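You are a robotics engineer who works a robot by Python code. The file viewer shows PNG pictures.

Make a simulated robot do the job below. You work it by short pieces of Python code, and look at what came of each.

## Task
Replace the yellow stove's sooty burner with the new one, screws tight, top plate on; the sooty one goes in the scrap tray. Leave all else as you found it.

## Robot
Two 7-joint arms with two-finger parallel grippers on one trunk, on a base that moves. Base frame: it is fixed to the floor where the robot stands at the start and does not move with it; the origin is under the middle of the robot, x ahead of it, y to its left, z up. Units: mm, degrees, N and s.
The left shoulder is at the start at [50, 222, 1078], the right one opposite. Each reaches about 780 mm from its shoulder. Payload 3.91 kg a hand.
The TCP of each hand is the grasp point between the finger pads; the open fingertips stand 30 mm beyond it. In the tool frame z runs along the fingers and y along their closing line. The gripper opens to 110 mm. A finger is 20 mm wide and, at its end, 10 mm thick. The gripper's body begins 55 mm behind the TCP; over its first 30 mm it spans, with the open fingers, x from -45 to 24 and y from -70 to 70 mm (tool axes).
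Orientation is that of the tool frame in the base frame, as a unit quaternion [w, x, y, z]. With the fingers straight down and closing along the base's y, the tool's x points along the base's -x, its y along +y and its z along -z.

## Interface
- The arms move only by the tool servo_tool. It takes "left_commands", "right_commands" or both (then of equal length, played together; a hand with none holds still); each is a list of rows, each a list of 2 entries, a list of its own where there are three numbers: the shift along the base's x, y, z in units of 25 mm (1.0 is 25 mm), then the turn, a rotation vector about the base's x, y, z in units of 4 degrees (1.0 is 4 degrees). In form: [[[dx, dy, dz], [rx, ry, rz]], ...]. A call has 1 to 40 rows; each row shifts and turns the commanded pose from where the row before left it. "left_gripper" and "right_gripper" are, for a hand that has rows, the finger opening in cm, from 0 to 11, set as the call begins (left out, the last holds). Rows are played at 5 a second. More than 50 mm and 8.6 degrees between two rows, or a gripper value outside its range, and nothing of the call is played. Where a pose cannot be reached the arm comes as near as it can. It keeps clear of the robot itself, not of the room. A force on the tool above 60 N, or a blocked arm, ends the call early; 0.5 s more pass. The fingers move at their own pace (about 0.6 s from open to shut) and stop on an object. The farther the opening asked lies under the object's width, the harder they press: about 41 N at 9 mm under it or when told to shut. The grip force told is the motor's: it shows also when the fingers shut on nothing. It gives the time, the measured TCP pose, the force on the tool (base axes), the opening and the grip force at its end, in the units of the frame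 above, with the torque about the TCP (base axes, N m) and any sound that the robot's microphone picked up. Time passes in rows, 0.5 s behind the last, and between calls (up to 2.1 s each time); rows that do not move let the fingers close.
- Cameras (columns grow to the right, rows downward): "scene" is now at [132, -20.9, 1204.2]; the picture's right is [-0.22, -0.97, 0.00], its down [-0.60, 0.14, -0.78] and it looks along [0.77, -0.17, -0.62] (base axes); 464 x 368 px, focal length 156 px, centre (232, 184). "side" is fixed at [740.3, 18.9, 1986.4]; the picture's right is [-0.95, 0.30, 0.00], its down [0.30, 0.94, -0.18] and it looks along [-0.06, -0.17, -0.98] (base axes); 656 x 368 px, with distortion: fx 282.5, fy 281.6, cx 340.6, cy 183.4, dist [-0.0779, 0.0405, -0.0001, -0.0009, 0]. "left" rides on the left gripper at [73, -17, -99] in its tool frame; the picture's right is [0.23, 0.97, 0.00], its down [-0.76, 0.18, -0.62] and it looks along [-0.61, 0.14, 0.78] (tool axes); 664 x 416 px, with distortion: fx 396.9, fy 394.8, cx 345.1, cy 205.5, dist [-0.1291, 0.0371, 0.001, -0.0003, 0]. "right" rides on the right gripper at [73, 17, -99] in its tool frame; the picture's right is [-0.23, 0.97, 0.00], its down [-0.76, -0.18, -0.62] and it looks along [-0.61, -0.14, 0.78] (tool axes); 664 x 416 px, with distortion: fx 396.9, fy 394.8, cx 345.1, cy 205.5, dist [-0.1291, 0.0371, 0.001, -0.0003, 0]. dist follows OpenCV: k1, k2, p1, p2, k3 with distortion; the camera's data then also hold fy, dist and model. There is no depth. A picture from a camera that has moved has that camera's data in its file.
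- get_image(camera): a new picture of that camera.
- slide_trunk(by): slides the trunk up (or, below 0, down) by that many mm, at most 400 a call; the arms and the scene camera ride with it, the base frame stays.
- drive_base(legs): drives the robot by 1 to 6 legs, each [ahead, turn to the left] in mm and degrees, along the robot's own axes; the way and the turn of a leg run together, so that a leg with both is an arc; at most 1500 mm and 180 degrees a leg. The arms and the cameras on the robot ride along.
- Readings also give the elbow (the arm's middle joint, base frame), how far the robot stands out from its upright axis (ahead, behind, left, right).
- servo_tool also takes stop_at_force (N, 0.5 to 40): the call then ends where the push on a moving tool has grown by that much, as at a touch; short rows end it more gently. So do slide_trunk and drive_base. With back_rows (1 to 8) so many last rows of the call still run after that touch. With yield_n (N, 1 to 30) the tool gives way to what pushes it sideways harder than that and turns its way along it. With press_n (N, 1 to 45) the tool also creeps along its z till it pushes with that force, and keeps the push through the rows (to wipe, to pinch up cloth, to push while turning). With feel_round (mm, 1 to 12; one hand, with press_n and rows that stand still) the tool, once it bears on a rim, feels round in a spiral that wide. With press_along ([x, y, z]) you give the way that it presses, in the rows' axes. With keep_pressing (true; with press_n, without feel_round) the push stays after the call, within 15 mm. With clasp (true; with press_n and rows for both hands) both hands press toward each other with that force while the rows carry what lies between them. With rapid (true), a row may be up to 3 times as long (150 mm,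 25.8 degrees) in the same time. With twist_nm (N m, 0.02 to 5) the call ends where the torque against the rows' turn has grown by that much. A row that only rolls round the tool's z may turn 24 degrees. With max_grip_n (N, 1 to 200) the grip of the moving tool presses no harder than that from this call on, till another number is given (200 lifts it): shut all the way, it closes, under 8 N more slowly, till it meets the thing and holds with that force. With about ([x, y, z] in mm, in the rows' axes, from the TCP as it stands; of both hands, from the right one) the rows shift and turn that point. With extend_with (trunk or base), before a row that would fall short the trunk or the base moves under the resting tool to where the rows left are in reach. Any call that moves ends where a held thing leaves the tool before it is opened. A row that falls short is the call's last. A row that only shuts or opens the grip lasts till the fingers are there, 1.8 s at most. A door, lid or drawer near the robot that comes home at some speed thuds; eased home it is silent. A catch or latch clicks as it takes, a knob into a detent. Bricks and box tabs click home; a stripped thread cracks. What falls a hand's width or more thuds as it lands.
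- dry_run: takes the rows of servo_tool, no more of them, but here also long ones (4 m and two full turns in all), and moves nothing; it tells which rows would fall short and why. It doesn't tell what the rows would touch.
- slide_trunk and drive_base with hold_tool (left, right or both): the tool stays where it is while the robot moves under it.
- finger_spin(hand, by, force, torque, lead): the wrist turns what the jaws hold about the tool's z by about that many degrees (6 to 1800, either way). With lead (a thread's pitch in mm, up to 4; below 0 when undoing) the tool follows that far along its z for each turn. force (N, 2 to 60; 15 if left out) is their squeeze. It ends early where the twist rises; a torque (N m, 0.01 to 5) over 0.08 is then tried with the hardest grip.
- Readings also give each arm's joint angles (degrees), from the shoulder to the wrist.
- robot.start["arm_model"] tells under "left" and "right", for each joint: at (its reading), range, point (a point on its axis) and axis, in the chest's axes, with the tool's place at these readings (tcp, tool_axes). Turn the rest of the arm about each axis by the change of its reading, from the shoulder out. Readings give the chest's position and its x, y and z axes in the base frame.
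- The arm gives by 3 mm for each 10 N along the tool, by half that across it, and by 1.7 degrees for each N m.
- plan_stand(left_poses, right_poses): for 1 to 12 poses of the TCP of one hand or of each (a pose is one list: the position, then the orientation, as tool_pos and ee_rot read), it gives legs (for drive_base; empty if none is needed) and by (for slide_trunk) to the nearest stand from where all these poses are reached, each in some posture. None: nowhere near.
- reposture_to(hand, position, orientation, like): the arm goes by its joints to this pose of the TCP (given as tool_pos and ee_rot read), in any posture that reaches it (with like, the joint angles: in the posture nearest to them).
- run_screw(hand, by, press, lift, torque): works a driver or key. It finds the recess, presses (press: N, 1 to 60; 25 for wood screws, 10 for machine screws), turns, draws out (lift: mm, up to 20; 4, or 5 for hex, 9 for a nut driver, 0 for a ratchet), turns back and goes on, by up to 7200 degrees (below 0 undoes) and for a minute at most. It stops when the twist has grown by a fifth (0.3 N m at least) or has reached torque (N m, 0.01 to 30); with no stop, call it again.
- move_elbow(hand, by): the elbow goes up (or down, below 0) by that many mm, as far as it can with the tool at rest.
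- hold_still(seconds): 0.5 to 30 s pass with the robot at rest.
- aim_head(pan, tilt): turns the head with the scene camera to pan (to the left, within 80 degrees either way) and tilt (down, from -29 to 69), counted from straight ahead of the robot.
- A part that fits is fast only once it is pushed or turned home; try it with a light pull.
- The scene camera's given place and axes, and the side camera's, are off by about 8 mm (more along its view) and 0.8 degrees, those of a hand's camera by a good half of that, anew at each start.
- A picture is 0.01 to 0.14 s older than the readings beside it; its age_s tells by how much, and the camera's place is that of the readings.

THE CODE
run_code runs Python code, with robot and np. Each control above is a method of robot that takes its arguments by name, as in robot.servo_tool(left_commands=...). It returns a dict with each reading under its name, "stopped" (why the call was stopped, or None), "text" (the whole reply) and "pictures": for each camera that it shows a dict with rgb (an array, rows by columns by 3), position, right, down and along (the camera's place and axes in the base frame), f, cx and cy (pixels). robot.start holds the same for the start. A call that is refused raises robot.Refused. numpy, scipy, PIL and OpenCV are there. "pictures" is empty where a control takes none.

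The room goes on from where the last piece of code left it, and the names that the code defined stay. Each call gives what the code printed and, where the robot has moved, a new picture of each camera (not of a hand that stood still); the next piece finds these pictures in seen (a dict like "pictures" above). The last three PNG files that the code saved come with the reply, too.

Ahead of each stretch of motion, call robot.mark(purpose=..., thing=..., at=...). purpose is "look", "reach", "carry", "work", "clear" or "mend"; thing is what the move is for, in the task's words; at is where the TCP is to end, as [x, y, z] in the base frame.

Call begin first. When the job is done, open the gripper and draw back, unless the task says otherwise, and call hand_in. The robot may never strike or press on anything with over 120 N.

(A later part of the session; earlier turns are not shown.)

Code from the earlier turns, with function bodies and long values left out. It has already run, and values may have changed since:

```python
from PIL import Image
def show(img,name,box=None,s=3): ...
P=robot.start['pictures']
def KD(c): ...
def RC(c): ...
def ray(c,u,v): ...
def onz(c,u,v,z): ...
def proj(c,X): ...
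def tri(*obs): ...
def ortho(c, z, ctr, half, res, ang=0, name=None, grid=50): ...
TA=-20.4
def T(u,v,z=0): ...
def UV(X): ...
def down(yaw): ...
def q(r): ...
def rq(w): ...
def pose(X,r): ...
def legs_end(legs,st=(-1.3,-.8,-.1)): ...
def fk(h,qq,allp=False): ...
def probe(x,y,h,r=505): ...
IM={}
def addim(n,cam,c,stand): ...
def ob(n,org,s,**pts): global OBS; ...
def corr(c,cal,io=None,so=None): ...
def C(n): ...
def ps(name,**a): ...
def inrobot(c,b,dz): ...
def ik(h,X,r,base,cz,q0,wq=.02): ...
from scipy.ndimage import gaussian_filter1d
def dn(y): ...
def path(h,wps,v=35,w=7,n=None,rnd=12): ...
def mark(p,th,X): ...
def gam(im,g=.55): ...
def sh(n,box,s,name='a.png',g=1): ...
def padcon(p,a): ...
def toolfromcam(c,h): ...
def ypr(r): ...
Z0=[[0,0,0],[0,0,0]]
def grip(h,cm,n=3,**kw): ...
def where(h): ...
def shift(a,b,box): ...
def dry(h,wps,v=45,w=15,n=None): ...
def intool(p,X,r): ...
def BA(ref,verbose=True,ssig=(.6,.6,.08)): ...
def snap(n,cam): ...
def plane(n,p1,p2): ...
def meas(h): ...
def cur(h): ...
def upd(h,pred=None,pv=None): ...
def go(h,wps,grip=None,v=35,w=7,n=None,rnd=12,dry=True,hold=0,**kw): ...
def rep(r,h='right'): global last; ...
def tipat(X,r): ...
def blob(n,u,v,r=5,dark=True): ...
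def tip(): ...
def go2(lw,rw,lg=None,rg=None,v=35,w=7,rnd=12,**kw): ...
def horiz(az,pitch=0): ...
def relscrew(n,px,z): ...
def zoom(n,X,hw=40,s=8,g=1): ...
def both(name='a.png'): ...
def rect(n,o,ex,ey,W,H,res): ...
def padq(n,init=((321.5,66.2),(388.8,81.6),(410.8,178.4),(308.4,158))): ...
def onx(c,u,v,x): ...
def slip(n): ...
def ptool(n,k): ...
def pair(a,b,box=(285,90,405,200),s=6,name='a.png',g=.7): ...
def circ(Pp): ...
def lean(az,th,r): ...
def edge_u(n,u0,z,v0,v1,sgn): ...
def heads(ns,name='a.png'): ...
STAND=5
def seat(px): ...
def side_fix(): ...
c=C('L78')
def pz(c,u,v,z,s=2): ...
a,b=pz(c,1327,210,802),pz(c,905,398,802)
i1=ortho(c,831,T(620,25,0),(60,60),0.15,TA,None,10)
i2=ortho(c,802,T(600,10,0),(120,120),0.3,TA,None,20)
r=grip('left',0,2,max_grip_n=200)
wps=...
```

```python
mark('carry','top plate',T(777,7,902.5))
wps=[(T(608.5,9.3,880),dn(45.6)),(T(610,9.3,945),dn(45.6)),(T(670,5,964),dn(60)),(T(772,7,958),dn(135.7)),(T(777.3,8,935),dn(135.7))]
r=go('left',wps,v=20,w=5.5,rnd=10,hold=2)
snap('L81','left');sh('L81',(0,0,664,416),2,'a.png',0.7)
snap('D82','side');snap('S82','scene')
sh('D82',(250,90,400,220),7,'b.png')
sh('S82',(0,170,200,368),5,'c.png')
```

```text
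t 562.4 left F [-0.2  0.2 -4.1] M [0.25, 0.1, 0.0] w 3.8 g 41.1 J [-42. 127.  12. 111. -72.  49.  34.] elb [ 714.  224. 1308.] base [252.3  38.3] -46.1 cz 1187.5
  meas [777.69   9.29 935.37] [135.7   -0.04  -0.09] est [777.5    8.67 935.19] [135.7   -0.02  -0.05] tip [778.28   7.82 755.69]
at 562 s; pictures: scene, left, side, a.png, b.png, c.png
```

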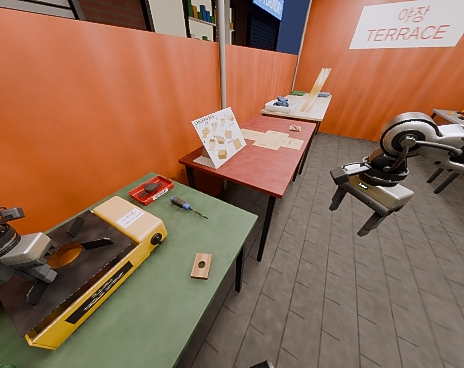

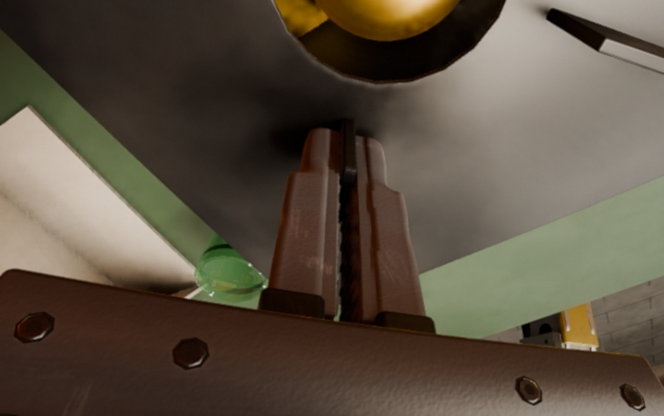

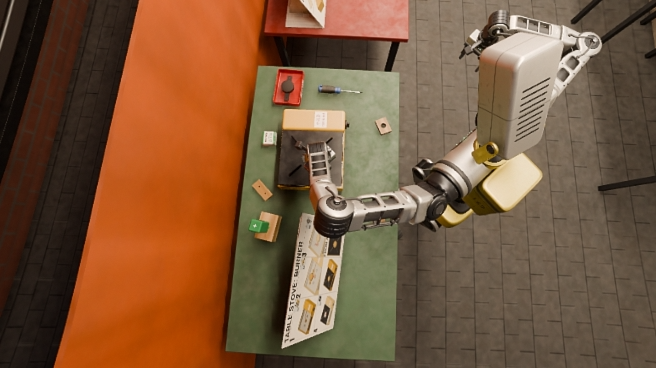

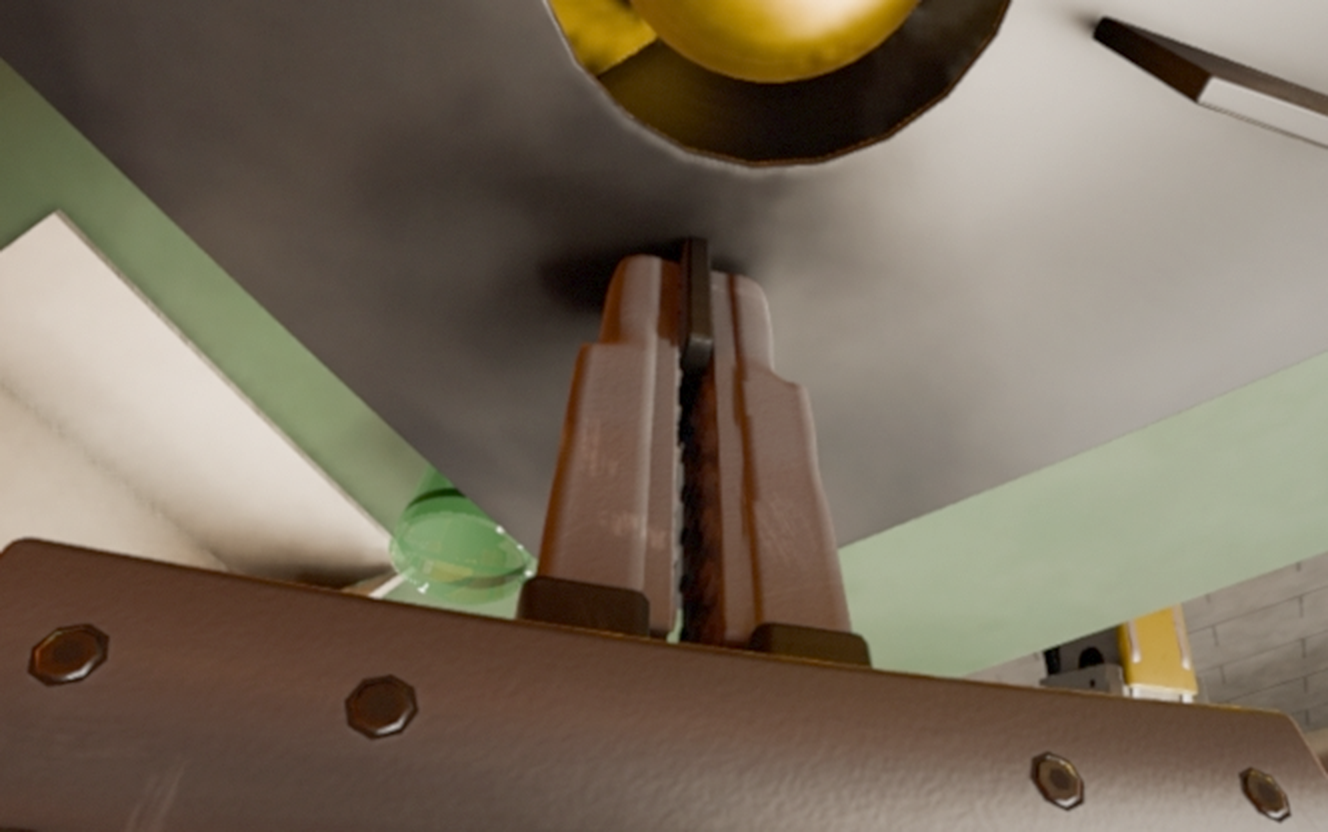

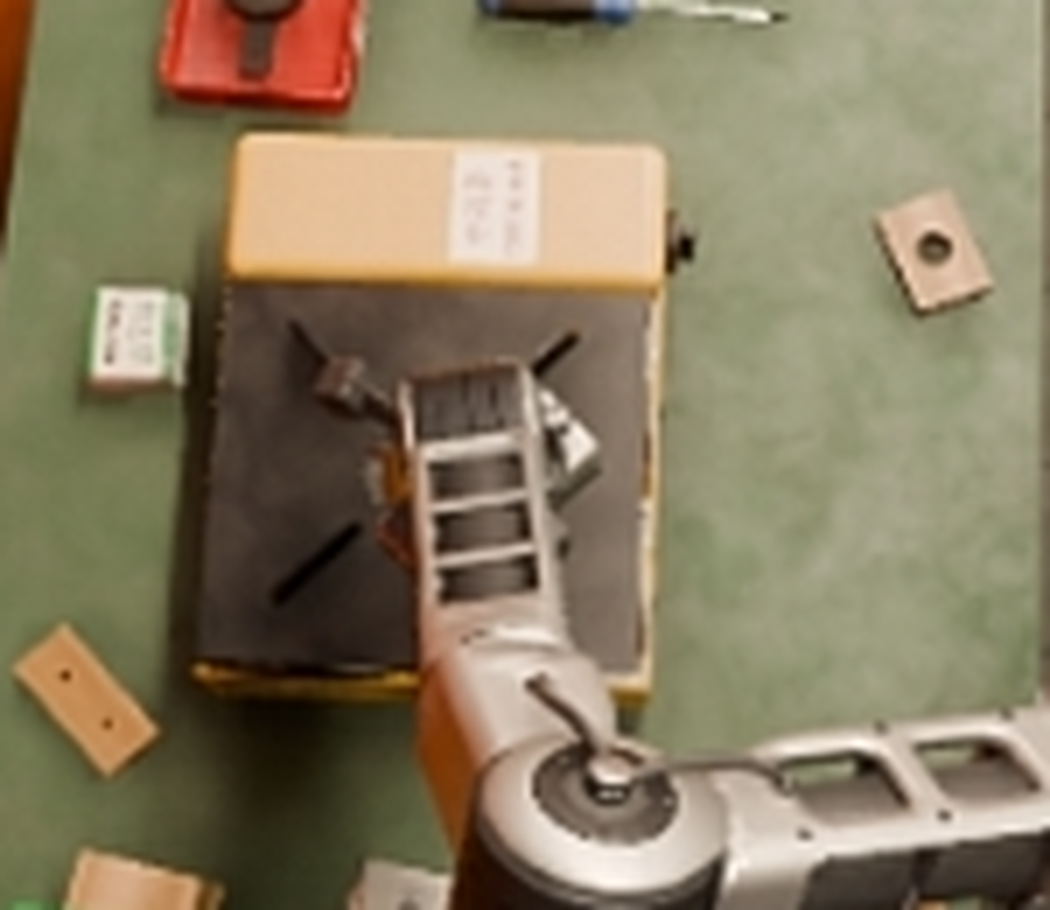

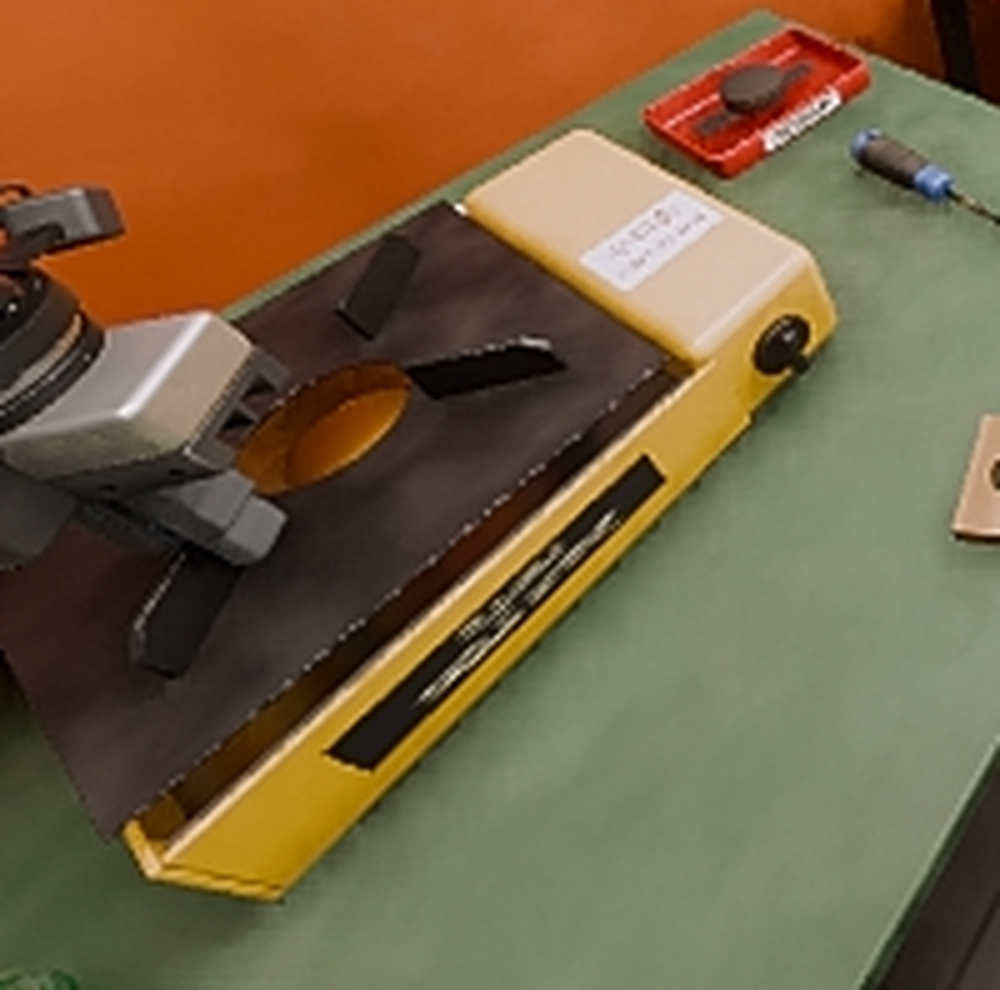

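```python
c=C('L81')
i1=ortho(c,902.3,T(822,-35.5,0),(50,50),0.14,TA,None,10);i2=ortho(c,873,T(822,-35.5,0),(50,50),0.14,TA,None,10)
Image.fromarray(gam(np.concatenate([i1,i2],1),.7)).save('a.png')
print(UV(c['position']))
a,b=pz(c,0,58,902.3),pz(c,430,465,902.3);print('left edge',a,b,np.degrees(np.arctan2(*(a-b)[1::-1])))
a,b=pz(c,1327,351,902.3),pz(c,842,548,902.3);print('front edge',a,b,np.degrees(np.arctan2(*(b-a)[1::-1])))
print([(k,IM[k]['stand'],np.round(UV(IM[k]['tp'])).tolist()) for k in IM if k.startswith('L') and 'tp' in IM[k] and IM[k]['stand']==STAND])
```

```text
[ 841.8  -31.  1026.6]
left edge [874.5  77.5 902.3] [771.4  76.3 902.3] 0.6614843698595875
front edge [702.6 -99.8 902.3] [701.3  10.9 902.3] 90.69237184980821
[('L68', 5, [708.0, -10.0, 1090.0]), ('L69', 5, [822.0, -88.0, 1055.0]), ('L70', 5, [824.0, -86.0, 1047.0]), ('L71', 5, [823.0, -86.0, 1046.0]), ('L72', 5, [823.0, -86.0, 1051.0]), ('L73', 5, [824.0, -88.0, 1043.0]), ('L74', 5, [823.0, 19.0, 1054.0]), ('L75', 5, [823.0, 18.0, 1043.0]), ('L76', 5, [982.0, 249.0, 1067.0]), ('L77', 5, [983.0, 246.0, 1078.0]), ('L78', 5, [605.0, 11.0, 876.0]), ('L79', 5, [609.0, 9.0, 836.0]), ('L80', 5, [609.0, 9.0, 836.0]), ('L81', 5, [777.0, 10.0, 936.0])]
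at 562 s; pictures: a.png
```

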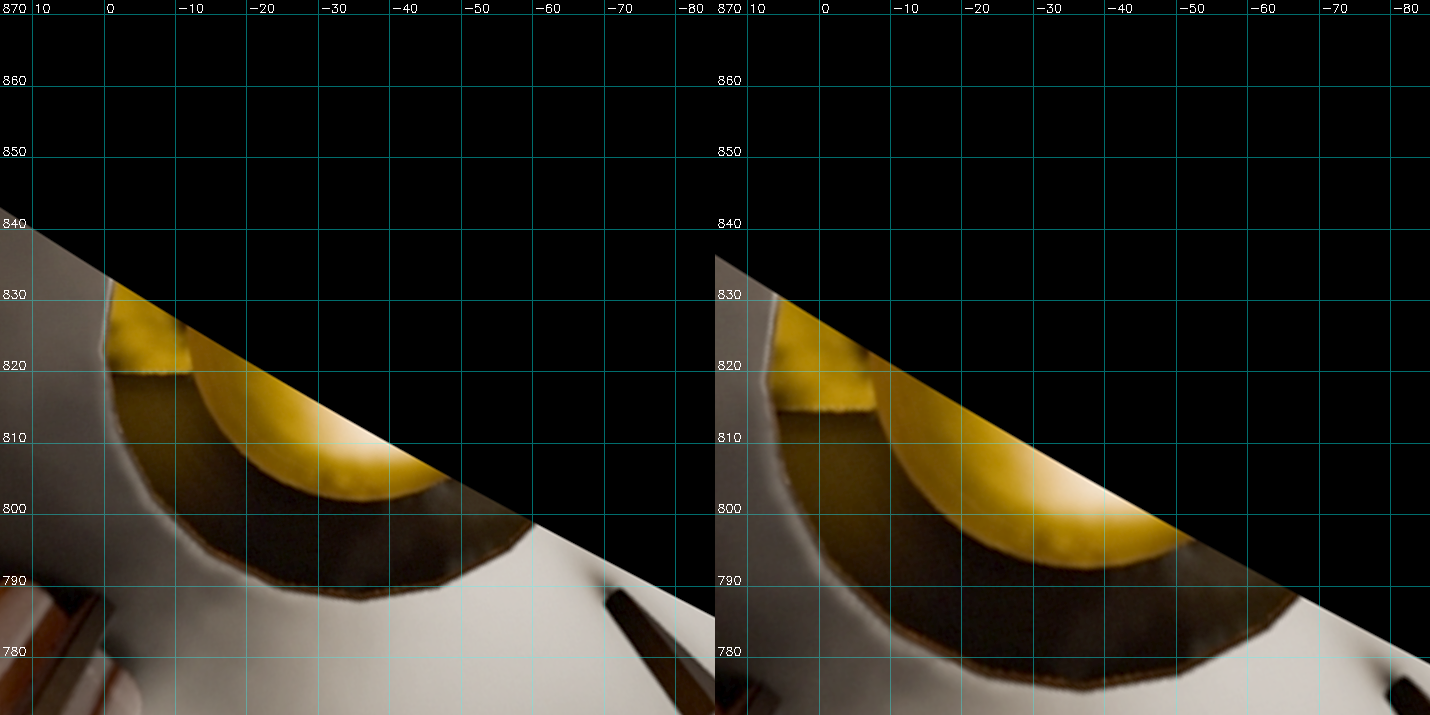

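```python
from scipy.ndimage import map_coordinates
from scipy.optimize import least_squares
def edgefit(c,z,c0,r0,angs,sign,f,w=3):
    im=f(c['rgb'].astype(float));pts=[]
    for a in np.radians(angs):
        rs=np.arange(r0-w,r0+w,.05);X=np.array([T(c0[0]+x*np.cos(a),c0[1]+x*np.sin(a),z) for x in rs]);p=proj(c,X)
        if p[:,1].min()<1: continue
        g=np.gradient(gaussian_filter1d(map_coordinates(im,[p[:,1],p[:,0]],order=3),4))*sign;k=g.argmax()
        pts.append([c0[0]+rs[k]*np.cos(a),c0[1]+rs[k]*np.sin(a)])
    pts=np.array(pts);s=least_squares(lambda q:np.hypot(*(pts-q[:2]).T)-q[2],[*c0,r0],loss='soft_l1',f_scale=.2)
    return s.x,len(pts),s.fun.std()
np.set_printoptions(precision=2)
for z in (870,873,876): print(z,edgefit(c,z,(822.5,-37),30,np.arange(90,215,3),-1,lambda a:a[...,0]))
print(edgefit(c,902.3,(823.8,-35.4),35.7,np.arange(80,225,3),1,lambda a:a[...,2]))
ims=[gam(ortho(C(n),872,T(822,-35.5,0),(150,140),0.4,TA,None,20),.8) for n in ('L68','L74')]
Image.fromarray(np.concatenate(ims,1)).save('a.png')
Image.fromarray(gam(ortho(C('R4'),870,T(770,10,0),(90,90),0.2,TA,None,10),.7)).save('b.png')
```

```text
870 (array([822.45, -37.4 ,  30.82]), 37, np.float64(0.6051761078970088))
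873 (array([823.04, -37.33,  30.43]), 37, np.float64(0.6447676805175333))
876 (array([823.14, -37.12,  29.58]), 39, np.float64(0.595039304331494))
(array([823.16, -35.35,  35.16]), 48, np.float64(0.171671685011926))
at 562 s; pictures: a.png, b.png
```

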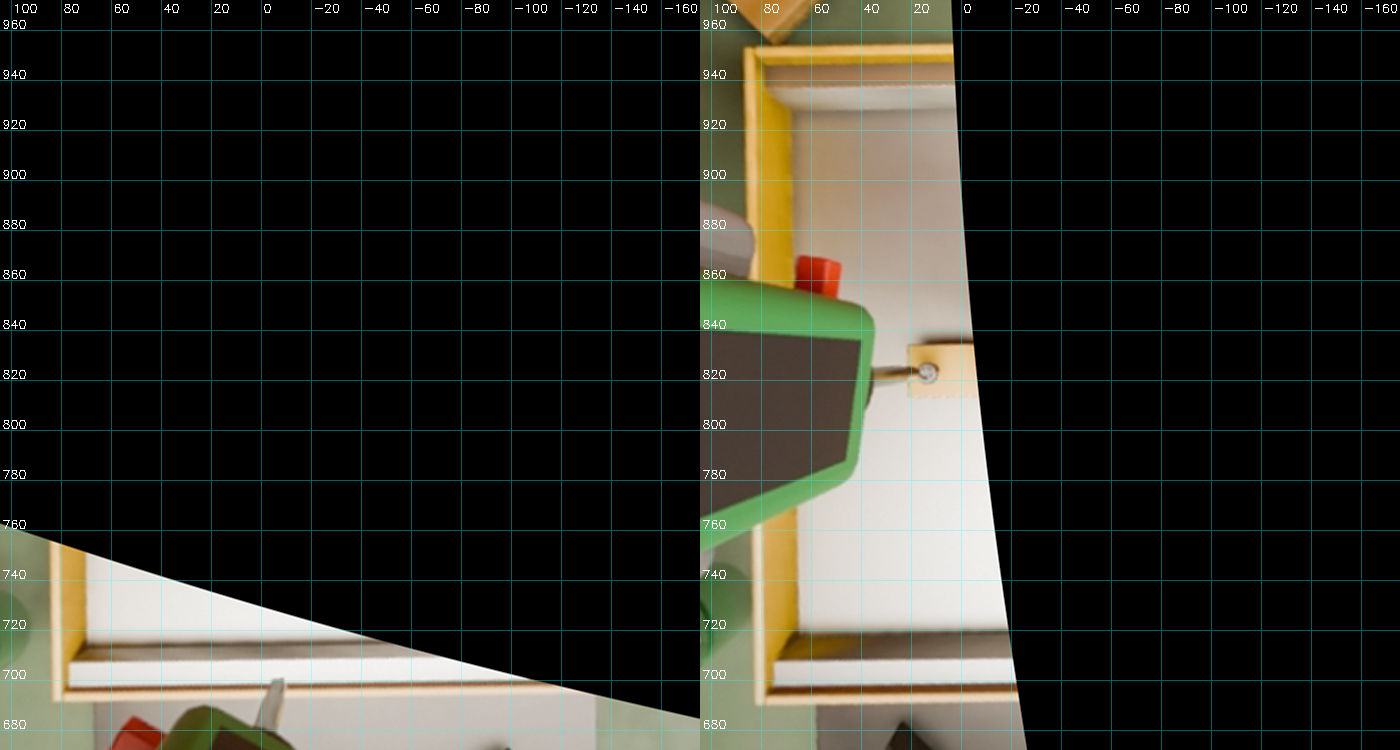

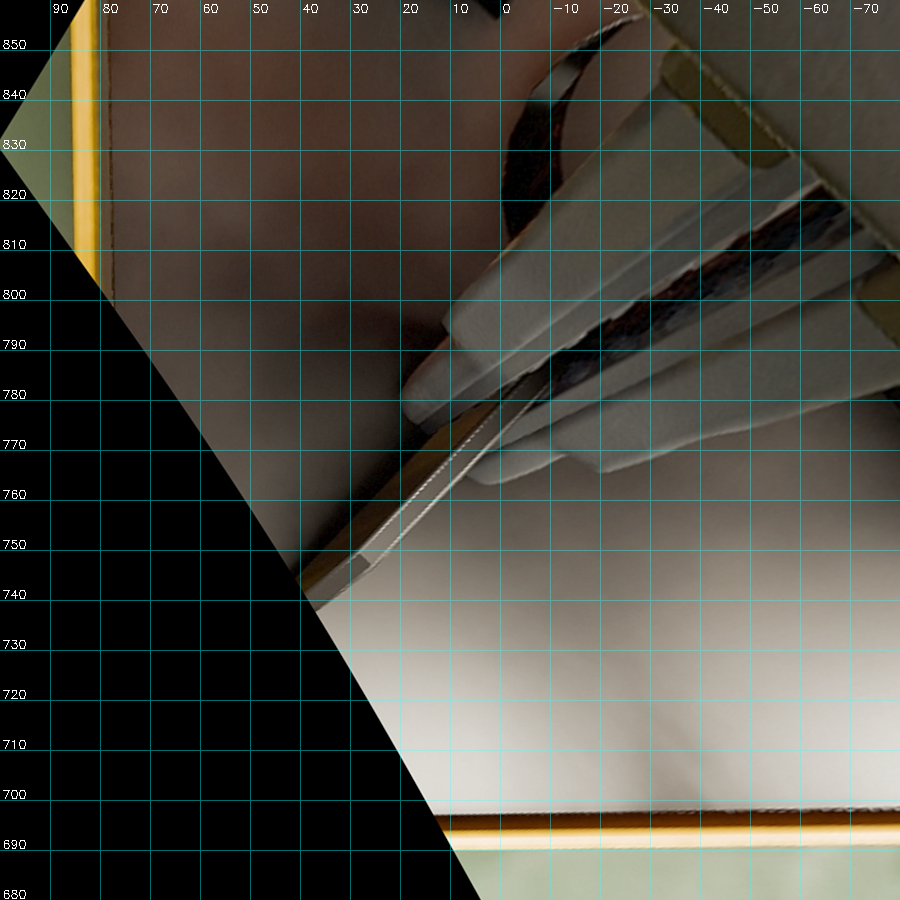

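```python
mark('carry','top plate',T(777.1,7.2,902))
r=go('left',[(T(777.1,7.2,922),dn(135.85)),(T(777.1,7.2,901),dn(135.85))],v=3,rnd=3,stop_at_force=3)
print(r['stopped'])
snap('L82','left');sh('L82',(0,0,664,416),2,'a.png',0.7)
snap('D83','side');snap('S83','scene')
sh('D83',(250,90,400,220),7,'b.png')
sh('S83',(0,170,200,368),5,'c.png')
```

```text
t 565.6 left F [ 0.61 -0.2  -4.4 ] M [0.29, 0.1, -0.02] w 3.8 g 41.3 J [-48. 128.  13. 109. -74.  45.  36.] elb [ 721.  208. 1295.] base [252.26  38.33] -46.2 cz 1187.5
  > stopped in row 13 (left hand): the force on the tool changed by as much as was asked; the commanded pose now lies on the row's line, as far along as the tool got
  meas [776.87   7.05 905.96] [135.67  -0.07  -0.1 ] est [776.87   7.05 905.96] [135.67  -0.07  -0.1 ] tip [777.81   6.02 726.47]
stopped in row 13 (left hand): the force on the tool changed by as much as was asked; the commanded pose now lies on the row's line, as far along as the tool got
at 566 s; pictures: scene, left, side, a.png, b.png, c.png
```

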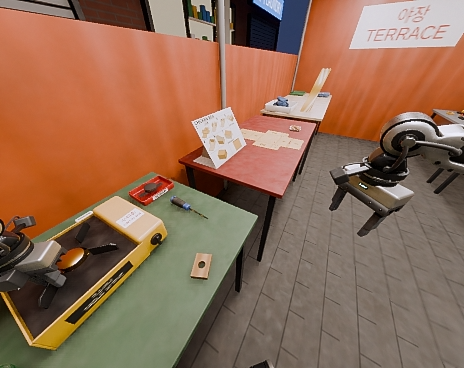

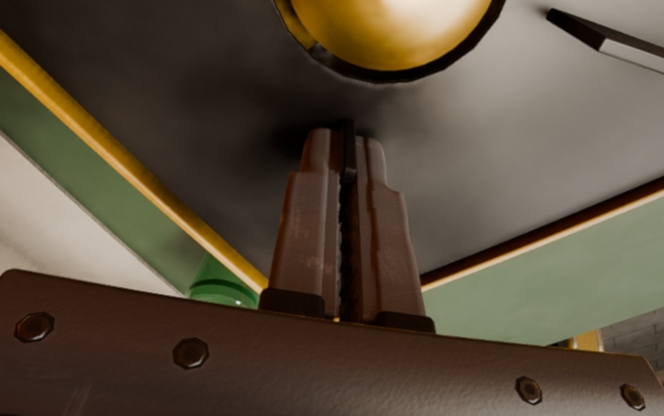

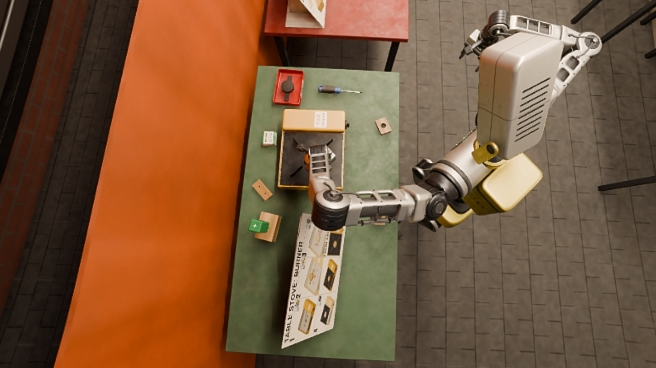

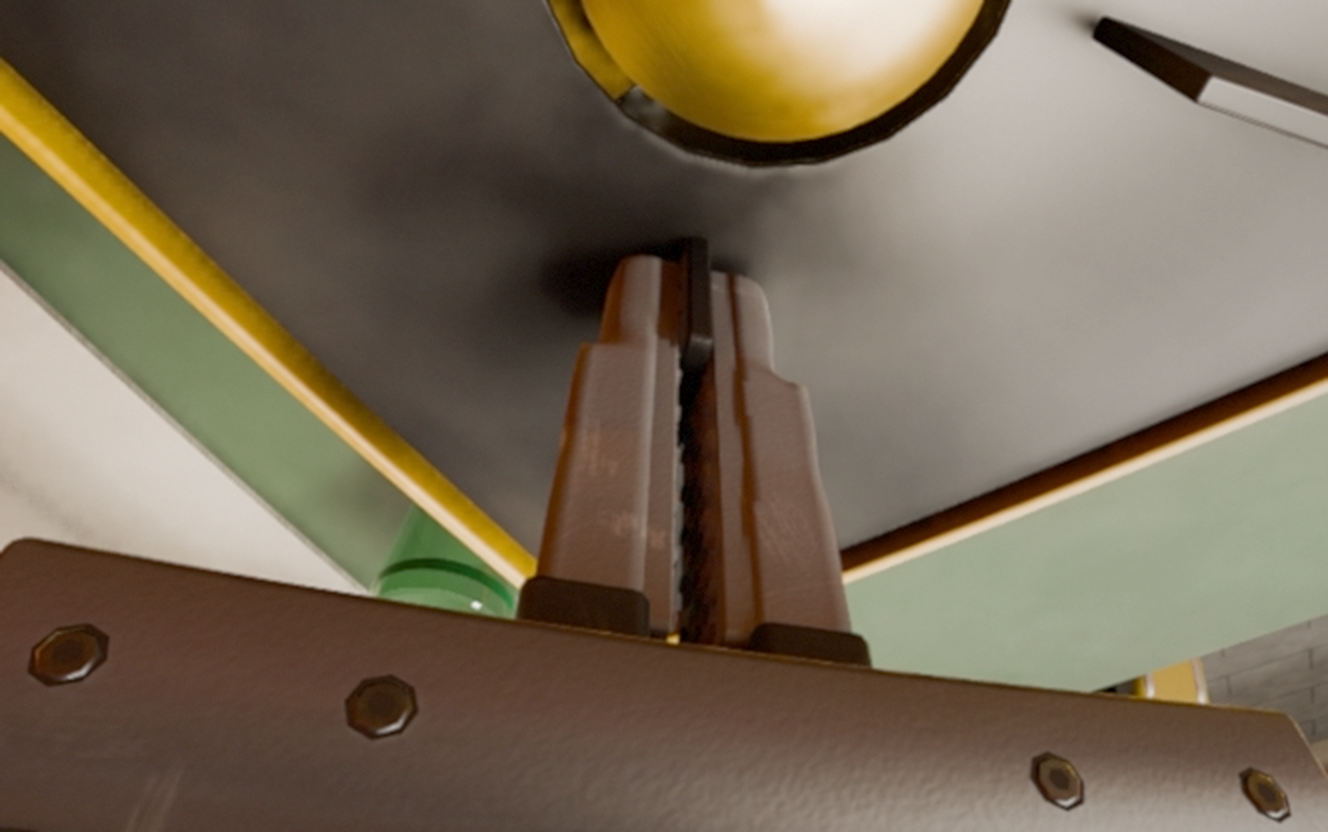

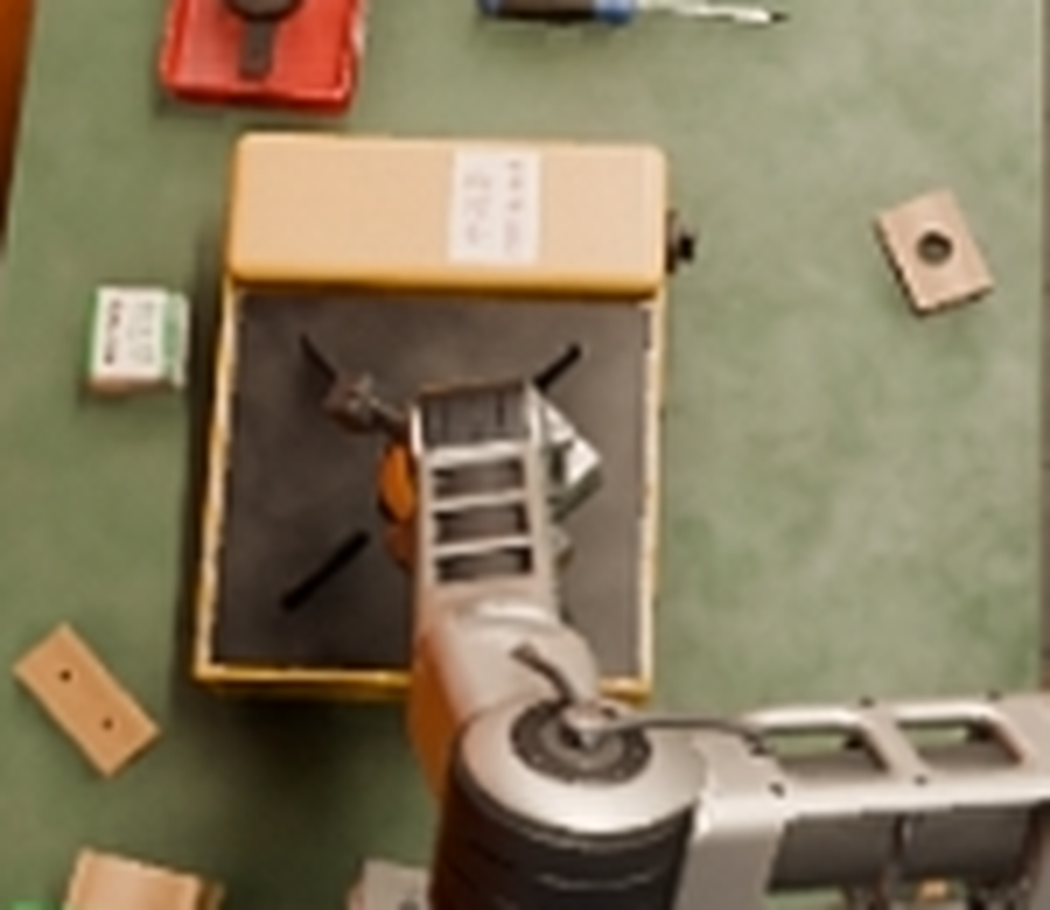

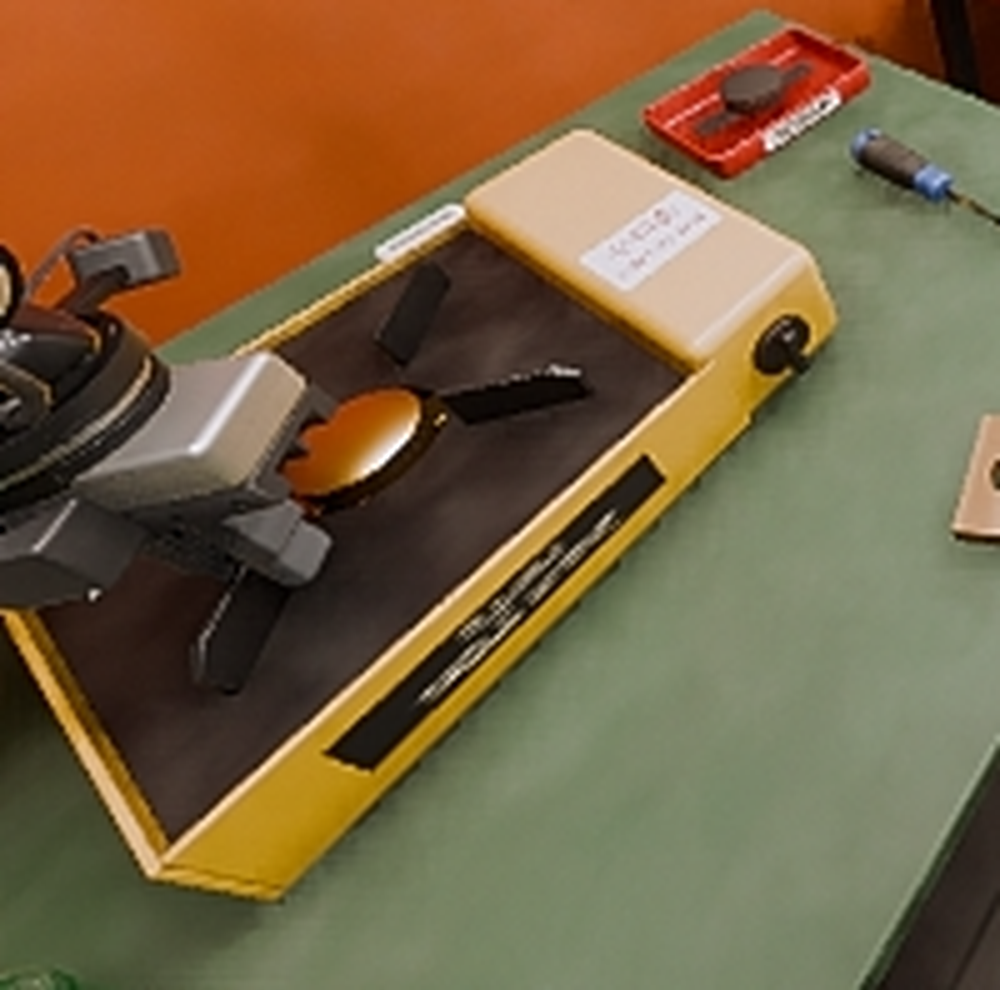

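```python
r=robot.servo_tool(left_commands=[[[0,0,-0.6/25],[0,0,0]]]*5+[Z0]*2,stop_at_force=7);rep(r,'left');upd('left')
print(r['left_mean force'] if 'left_mean force' in r else None)
```

```text
t 567.4 left F [ 0.31  0.33 -0.9 ] M [0.23, 0.14, 0.04] w 3.8 g 41.1 J [-48. 128.  13. 109. -75.  44.  36.] elb [ 721.  208. 1295.] base [252.26  38.33] -46.2 cz 1187.5
  > stopped in row 7 (left hand): the force on the tool changed by as much as was asked; the commanded pose now lies on the row's line, as far along as the tool got
  meas [776.56   7.24 905.97] [135.67  -0.16  -0.14] est [776.56   7.24 905.97] [135.67  -0.16  -0.14] tip [777.77   6.11 726.47]
[1.1, 1.36, 4.35]
at 567 s; pictures: scene, side
```

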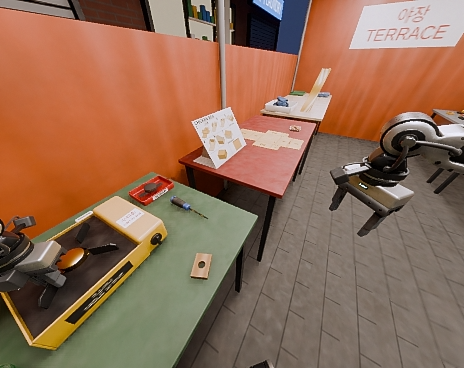

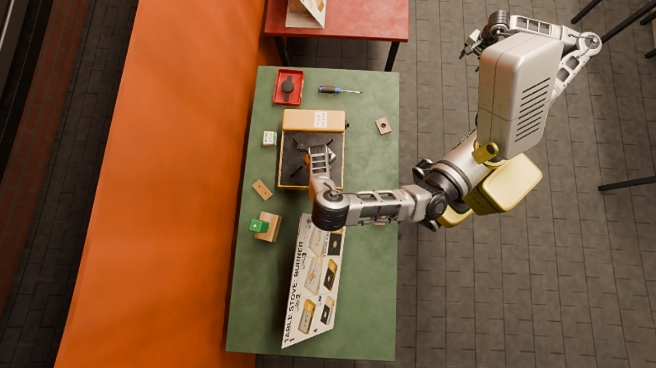

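```python
snap('L83','left')
wps=[(T(776.8,7.2,975),dn(135.8)),(T(740,20,1060),dn(100)),(T(640,40,1085),dn(40))]
print(dry('left',wps))
mark('clear','top plate',T(640,40,1085))
r=grip('left',3.5,1)
snap('L84','left')
a=np.concatenate([gam(IM['L83']['c']['rgb'],.7),gam(IM['L84']['c']['rgb'],.7)],0);Image.fromarray(a).resize((996,1248),Image.LANCZOS).save('a.png')
```

```text
(10, 'every row is in reach')
t 568.0 left F [ 0.16 -0.15 -0.3 ] M [-0.01, -0.01, 0.02] w 34.8 g 0.0 J [-48. 128.  13. 109. -74.  44.  36.] elb [ 721.  208. 1295.] base [252.26  38.33] -46.2 cz 1187.6
at 568 s; pictures: scene, left, side, a.png
```

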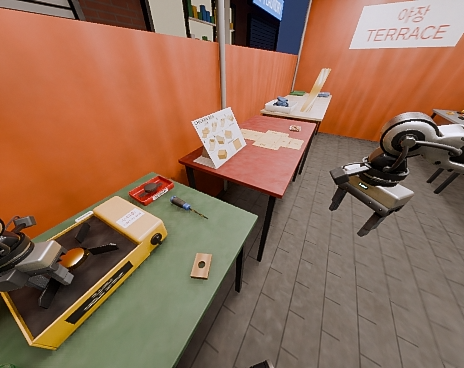

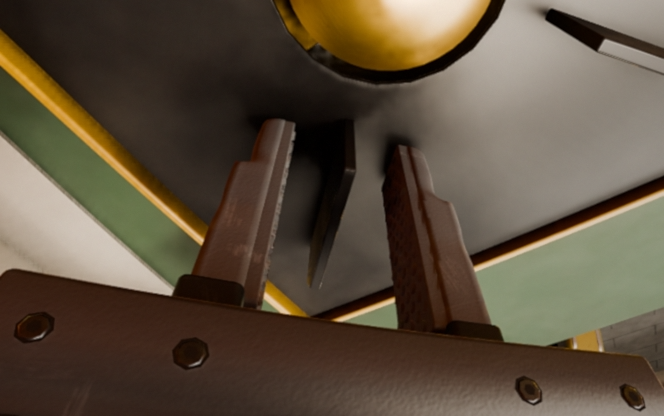

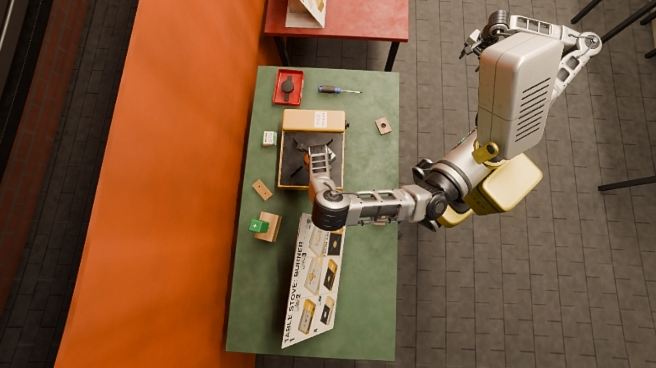

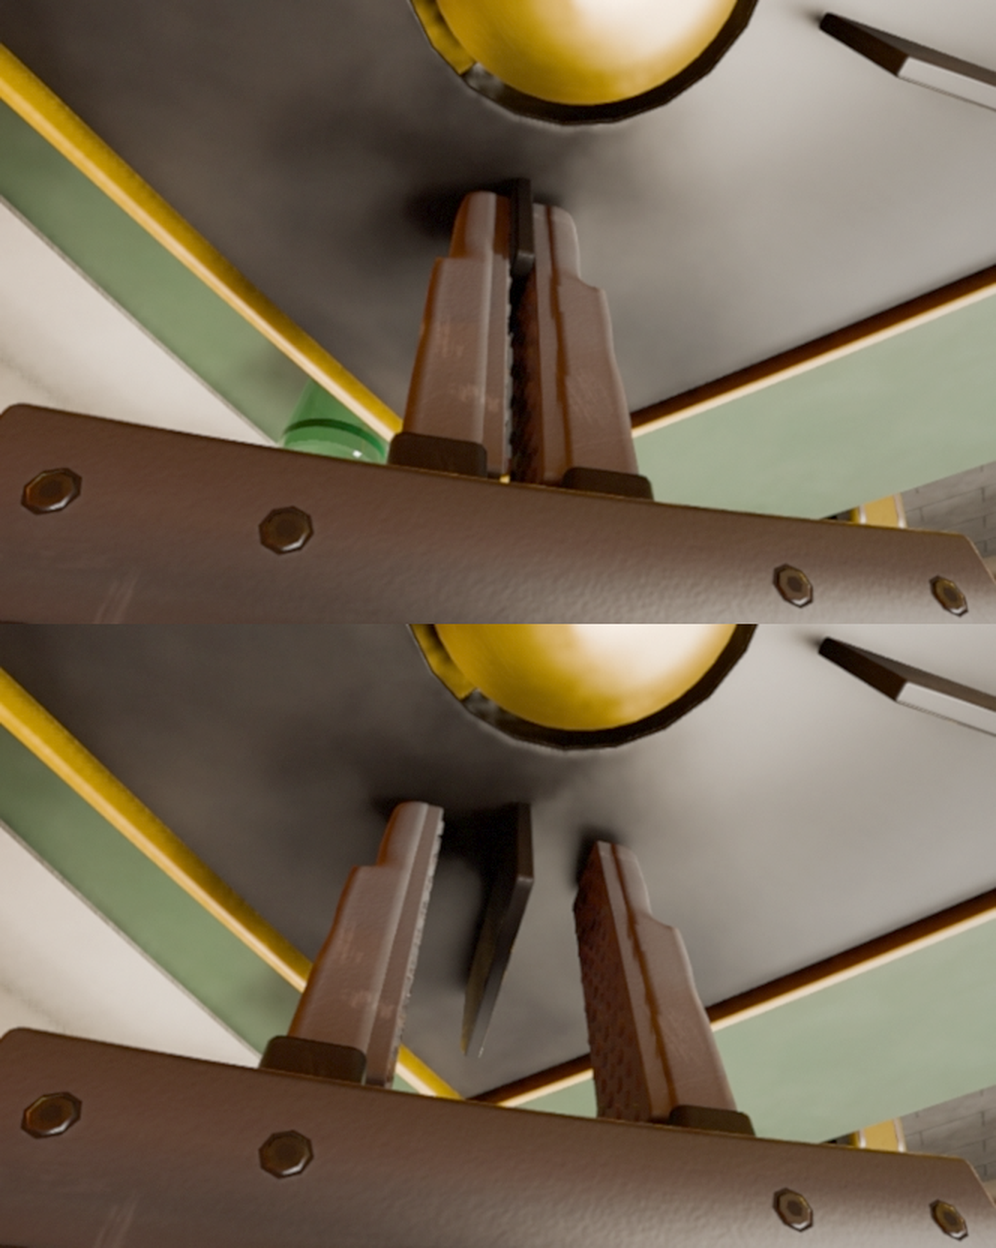

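```python
upd('left')
wps=[(T(776.8,7.2,965),dn(135.8)),(T(735,15,1040),dn(105)),(T(630,30,1070),dn(50))]
mark('clear','top plate',T(630,30,1070))
r=go('left',wps,grip=6,v=32,w=7,rnd=20)
snap('L85','left');snap('D85','side');snap('S85','scene')
sh('S85',(0,160,270,368),5,'a.png')
s0=P['side']['rgb'];s1=IM['D85']['c']['rgb']
a=np.concatenate([s0[55:368,215:415],s1[55:368,215:415]],1);Image.fromarray(a).resize((1600,1252),Image.LANCZOS).save('b.png')
```

```text
meas [776.83   6.81 906.07] [135.67  -0.16  -0.14] est [776.83   6.81 906.07] [135.67  -0.16  -0.14] tip [778.03   5.67 726.57]
t 571.9 left F [0.46 0.49 0.3 ] M [0.0, -0.01, 0.0] w 60.0 g 0.0 J [ -9. 117.  20. 141. -66.  76. -29.] elb [ 669.  312. 1323.] base [252.26  38.33] -46.2 cz 1187.5
  meas [ 629.86   30.99 1068.51] [50.07 -0.04 -0.16] est [ 629.91   30.62 1069.06] [50.04 -0.03 -0.1 ] tip [629.35  29.55 889.56]
at 572 s; pictures: scene, left, side, a.png, b.png
```

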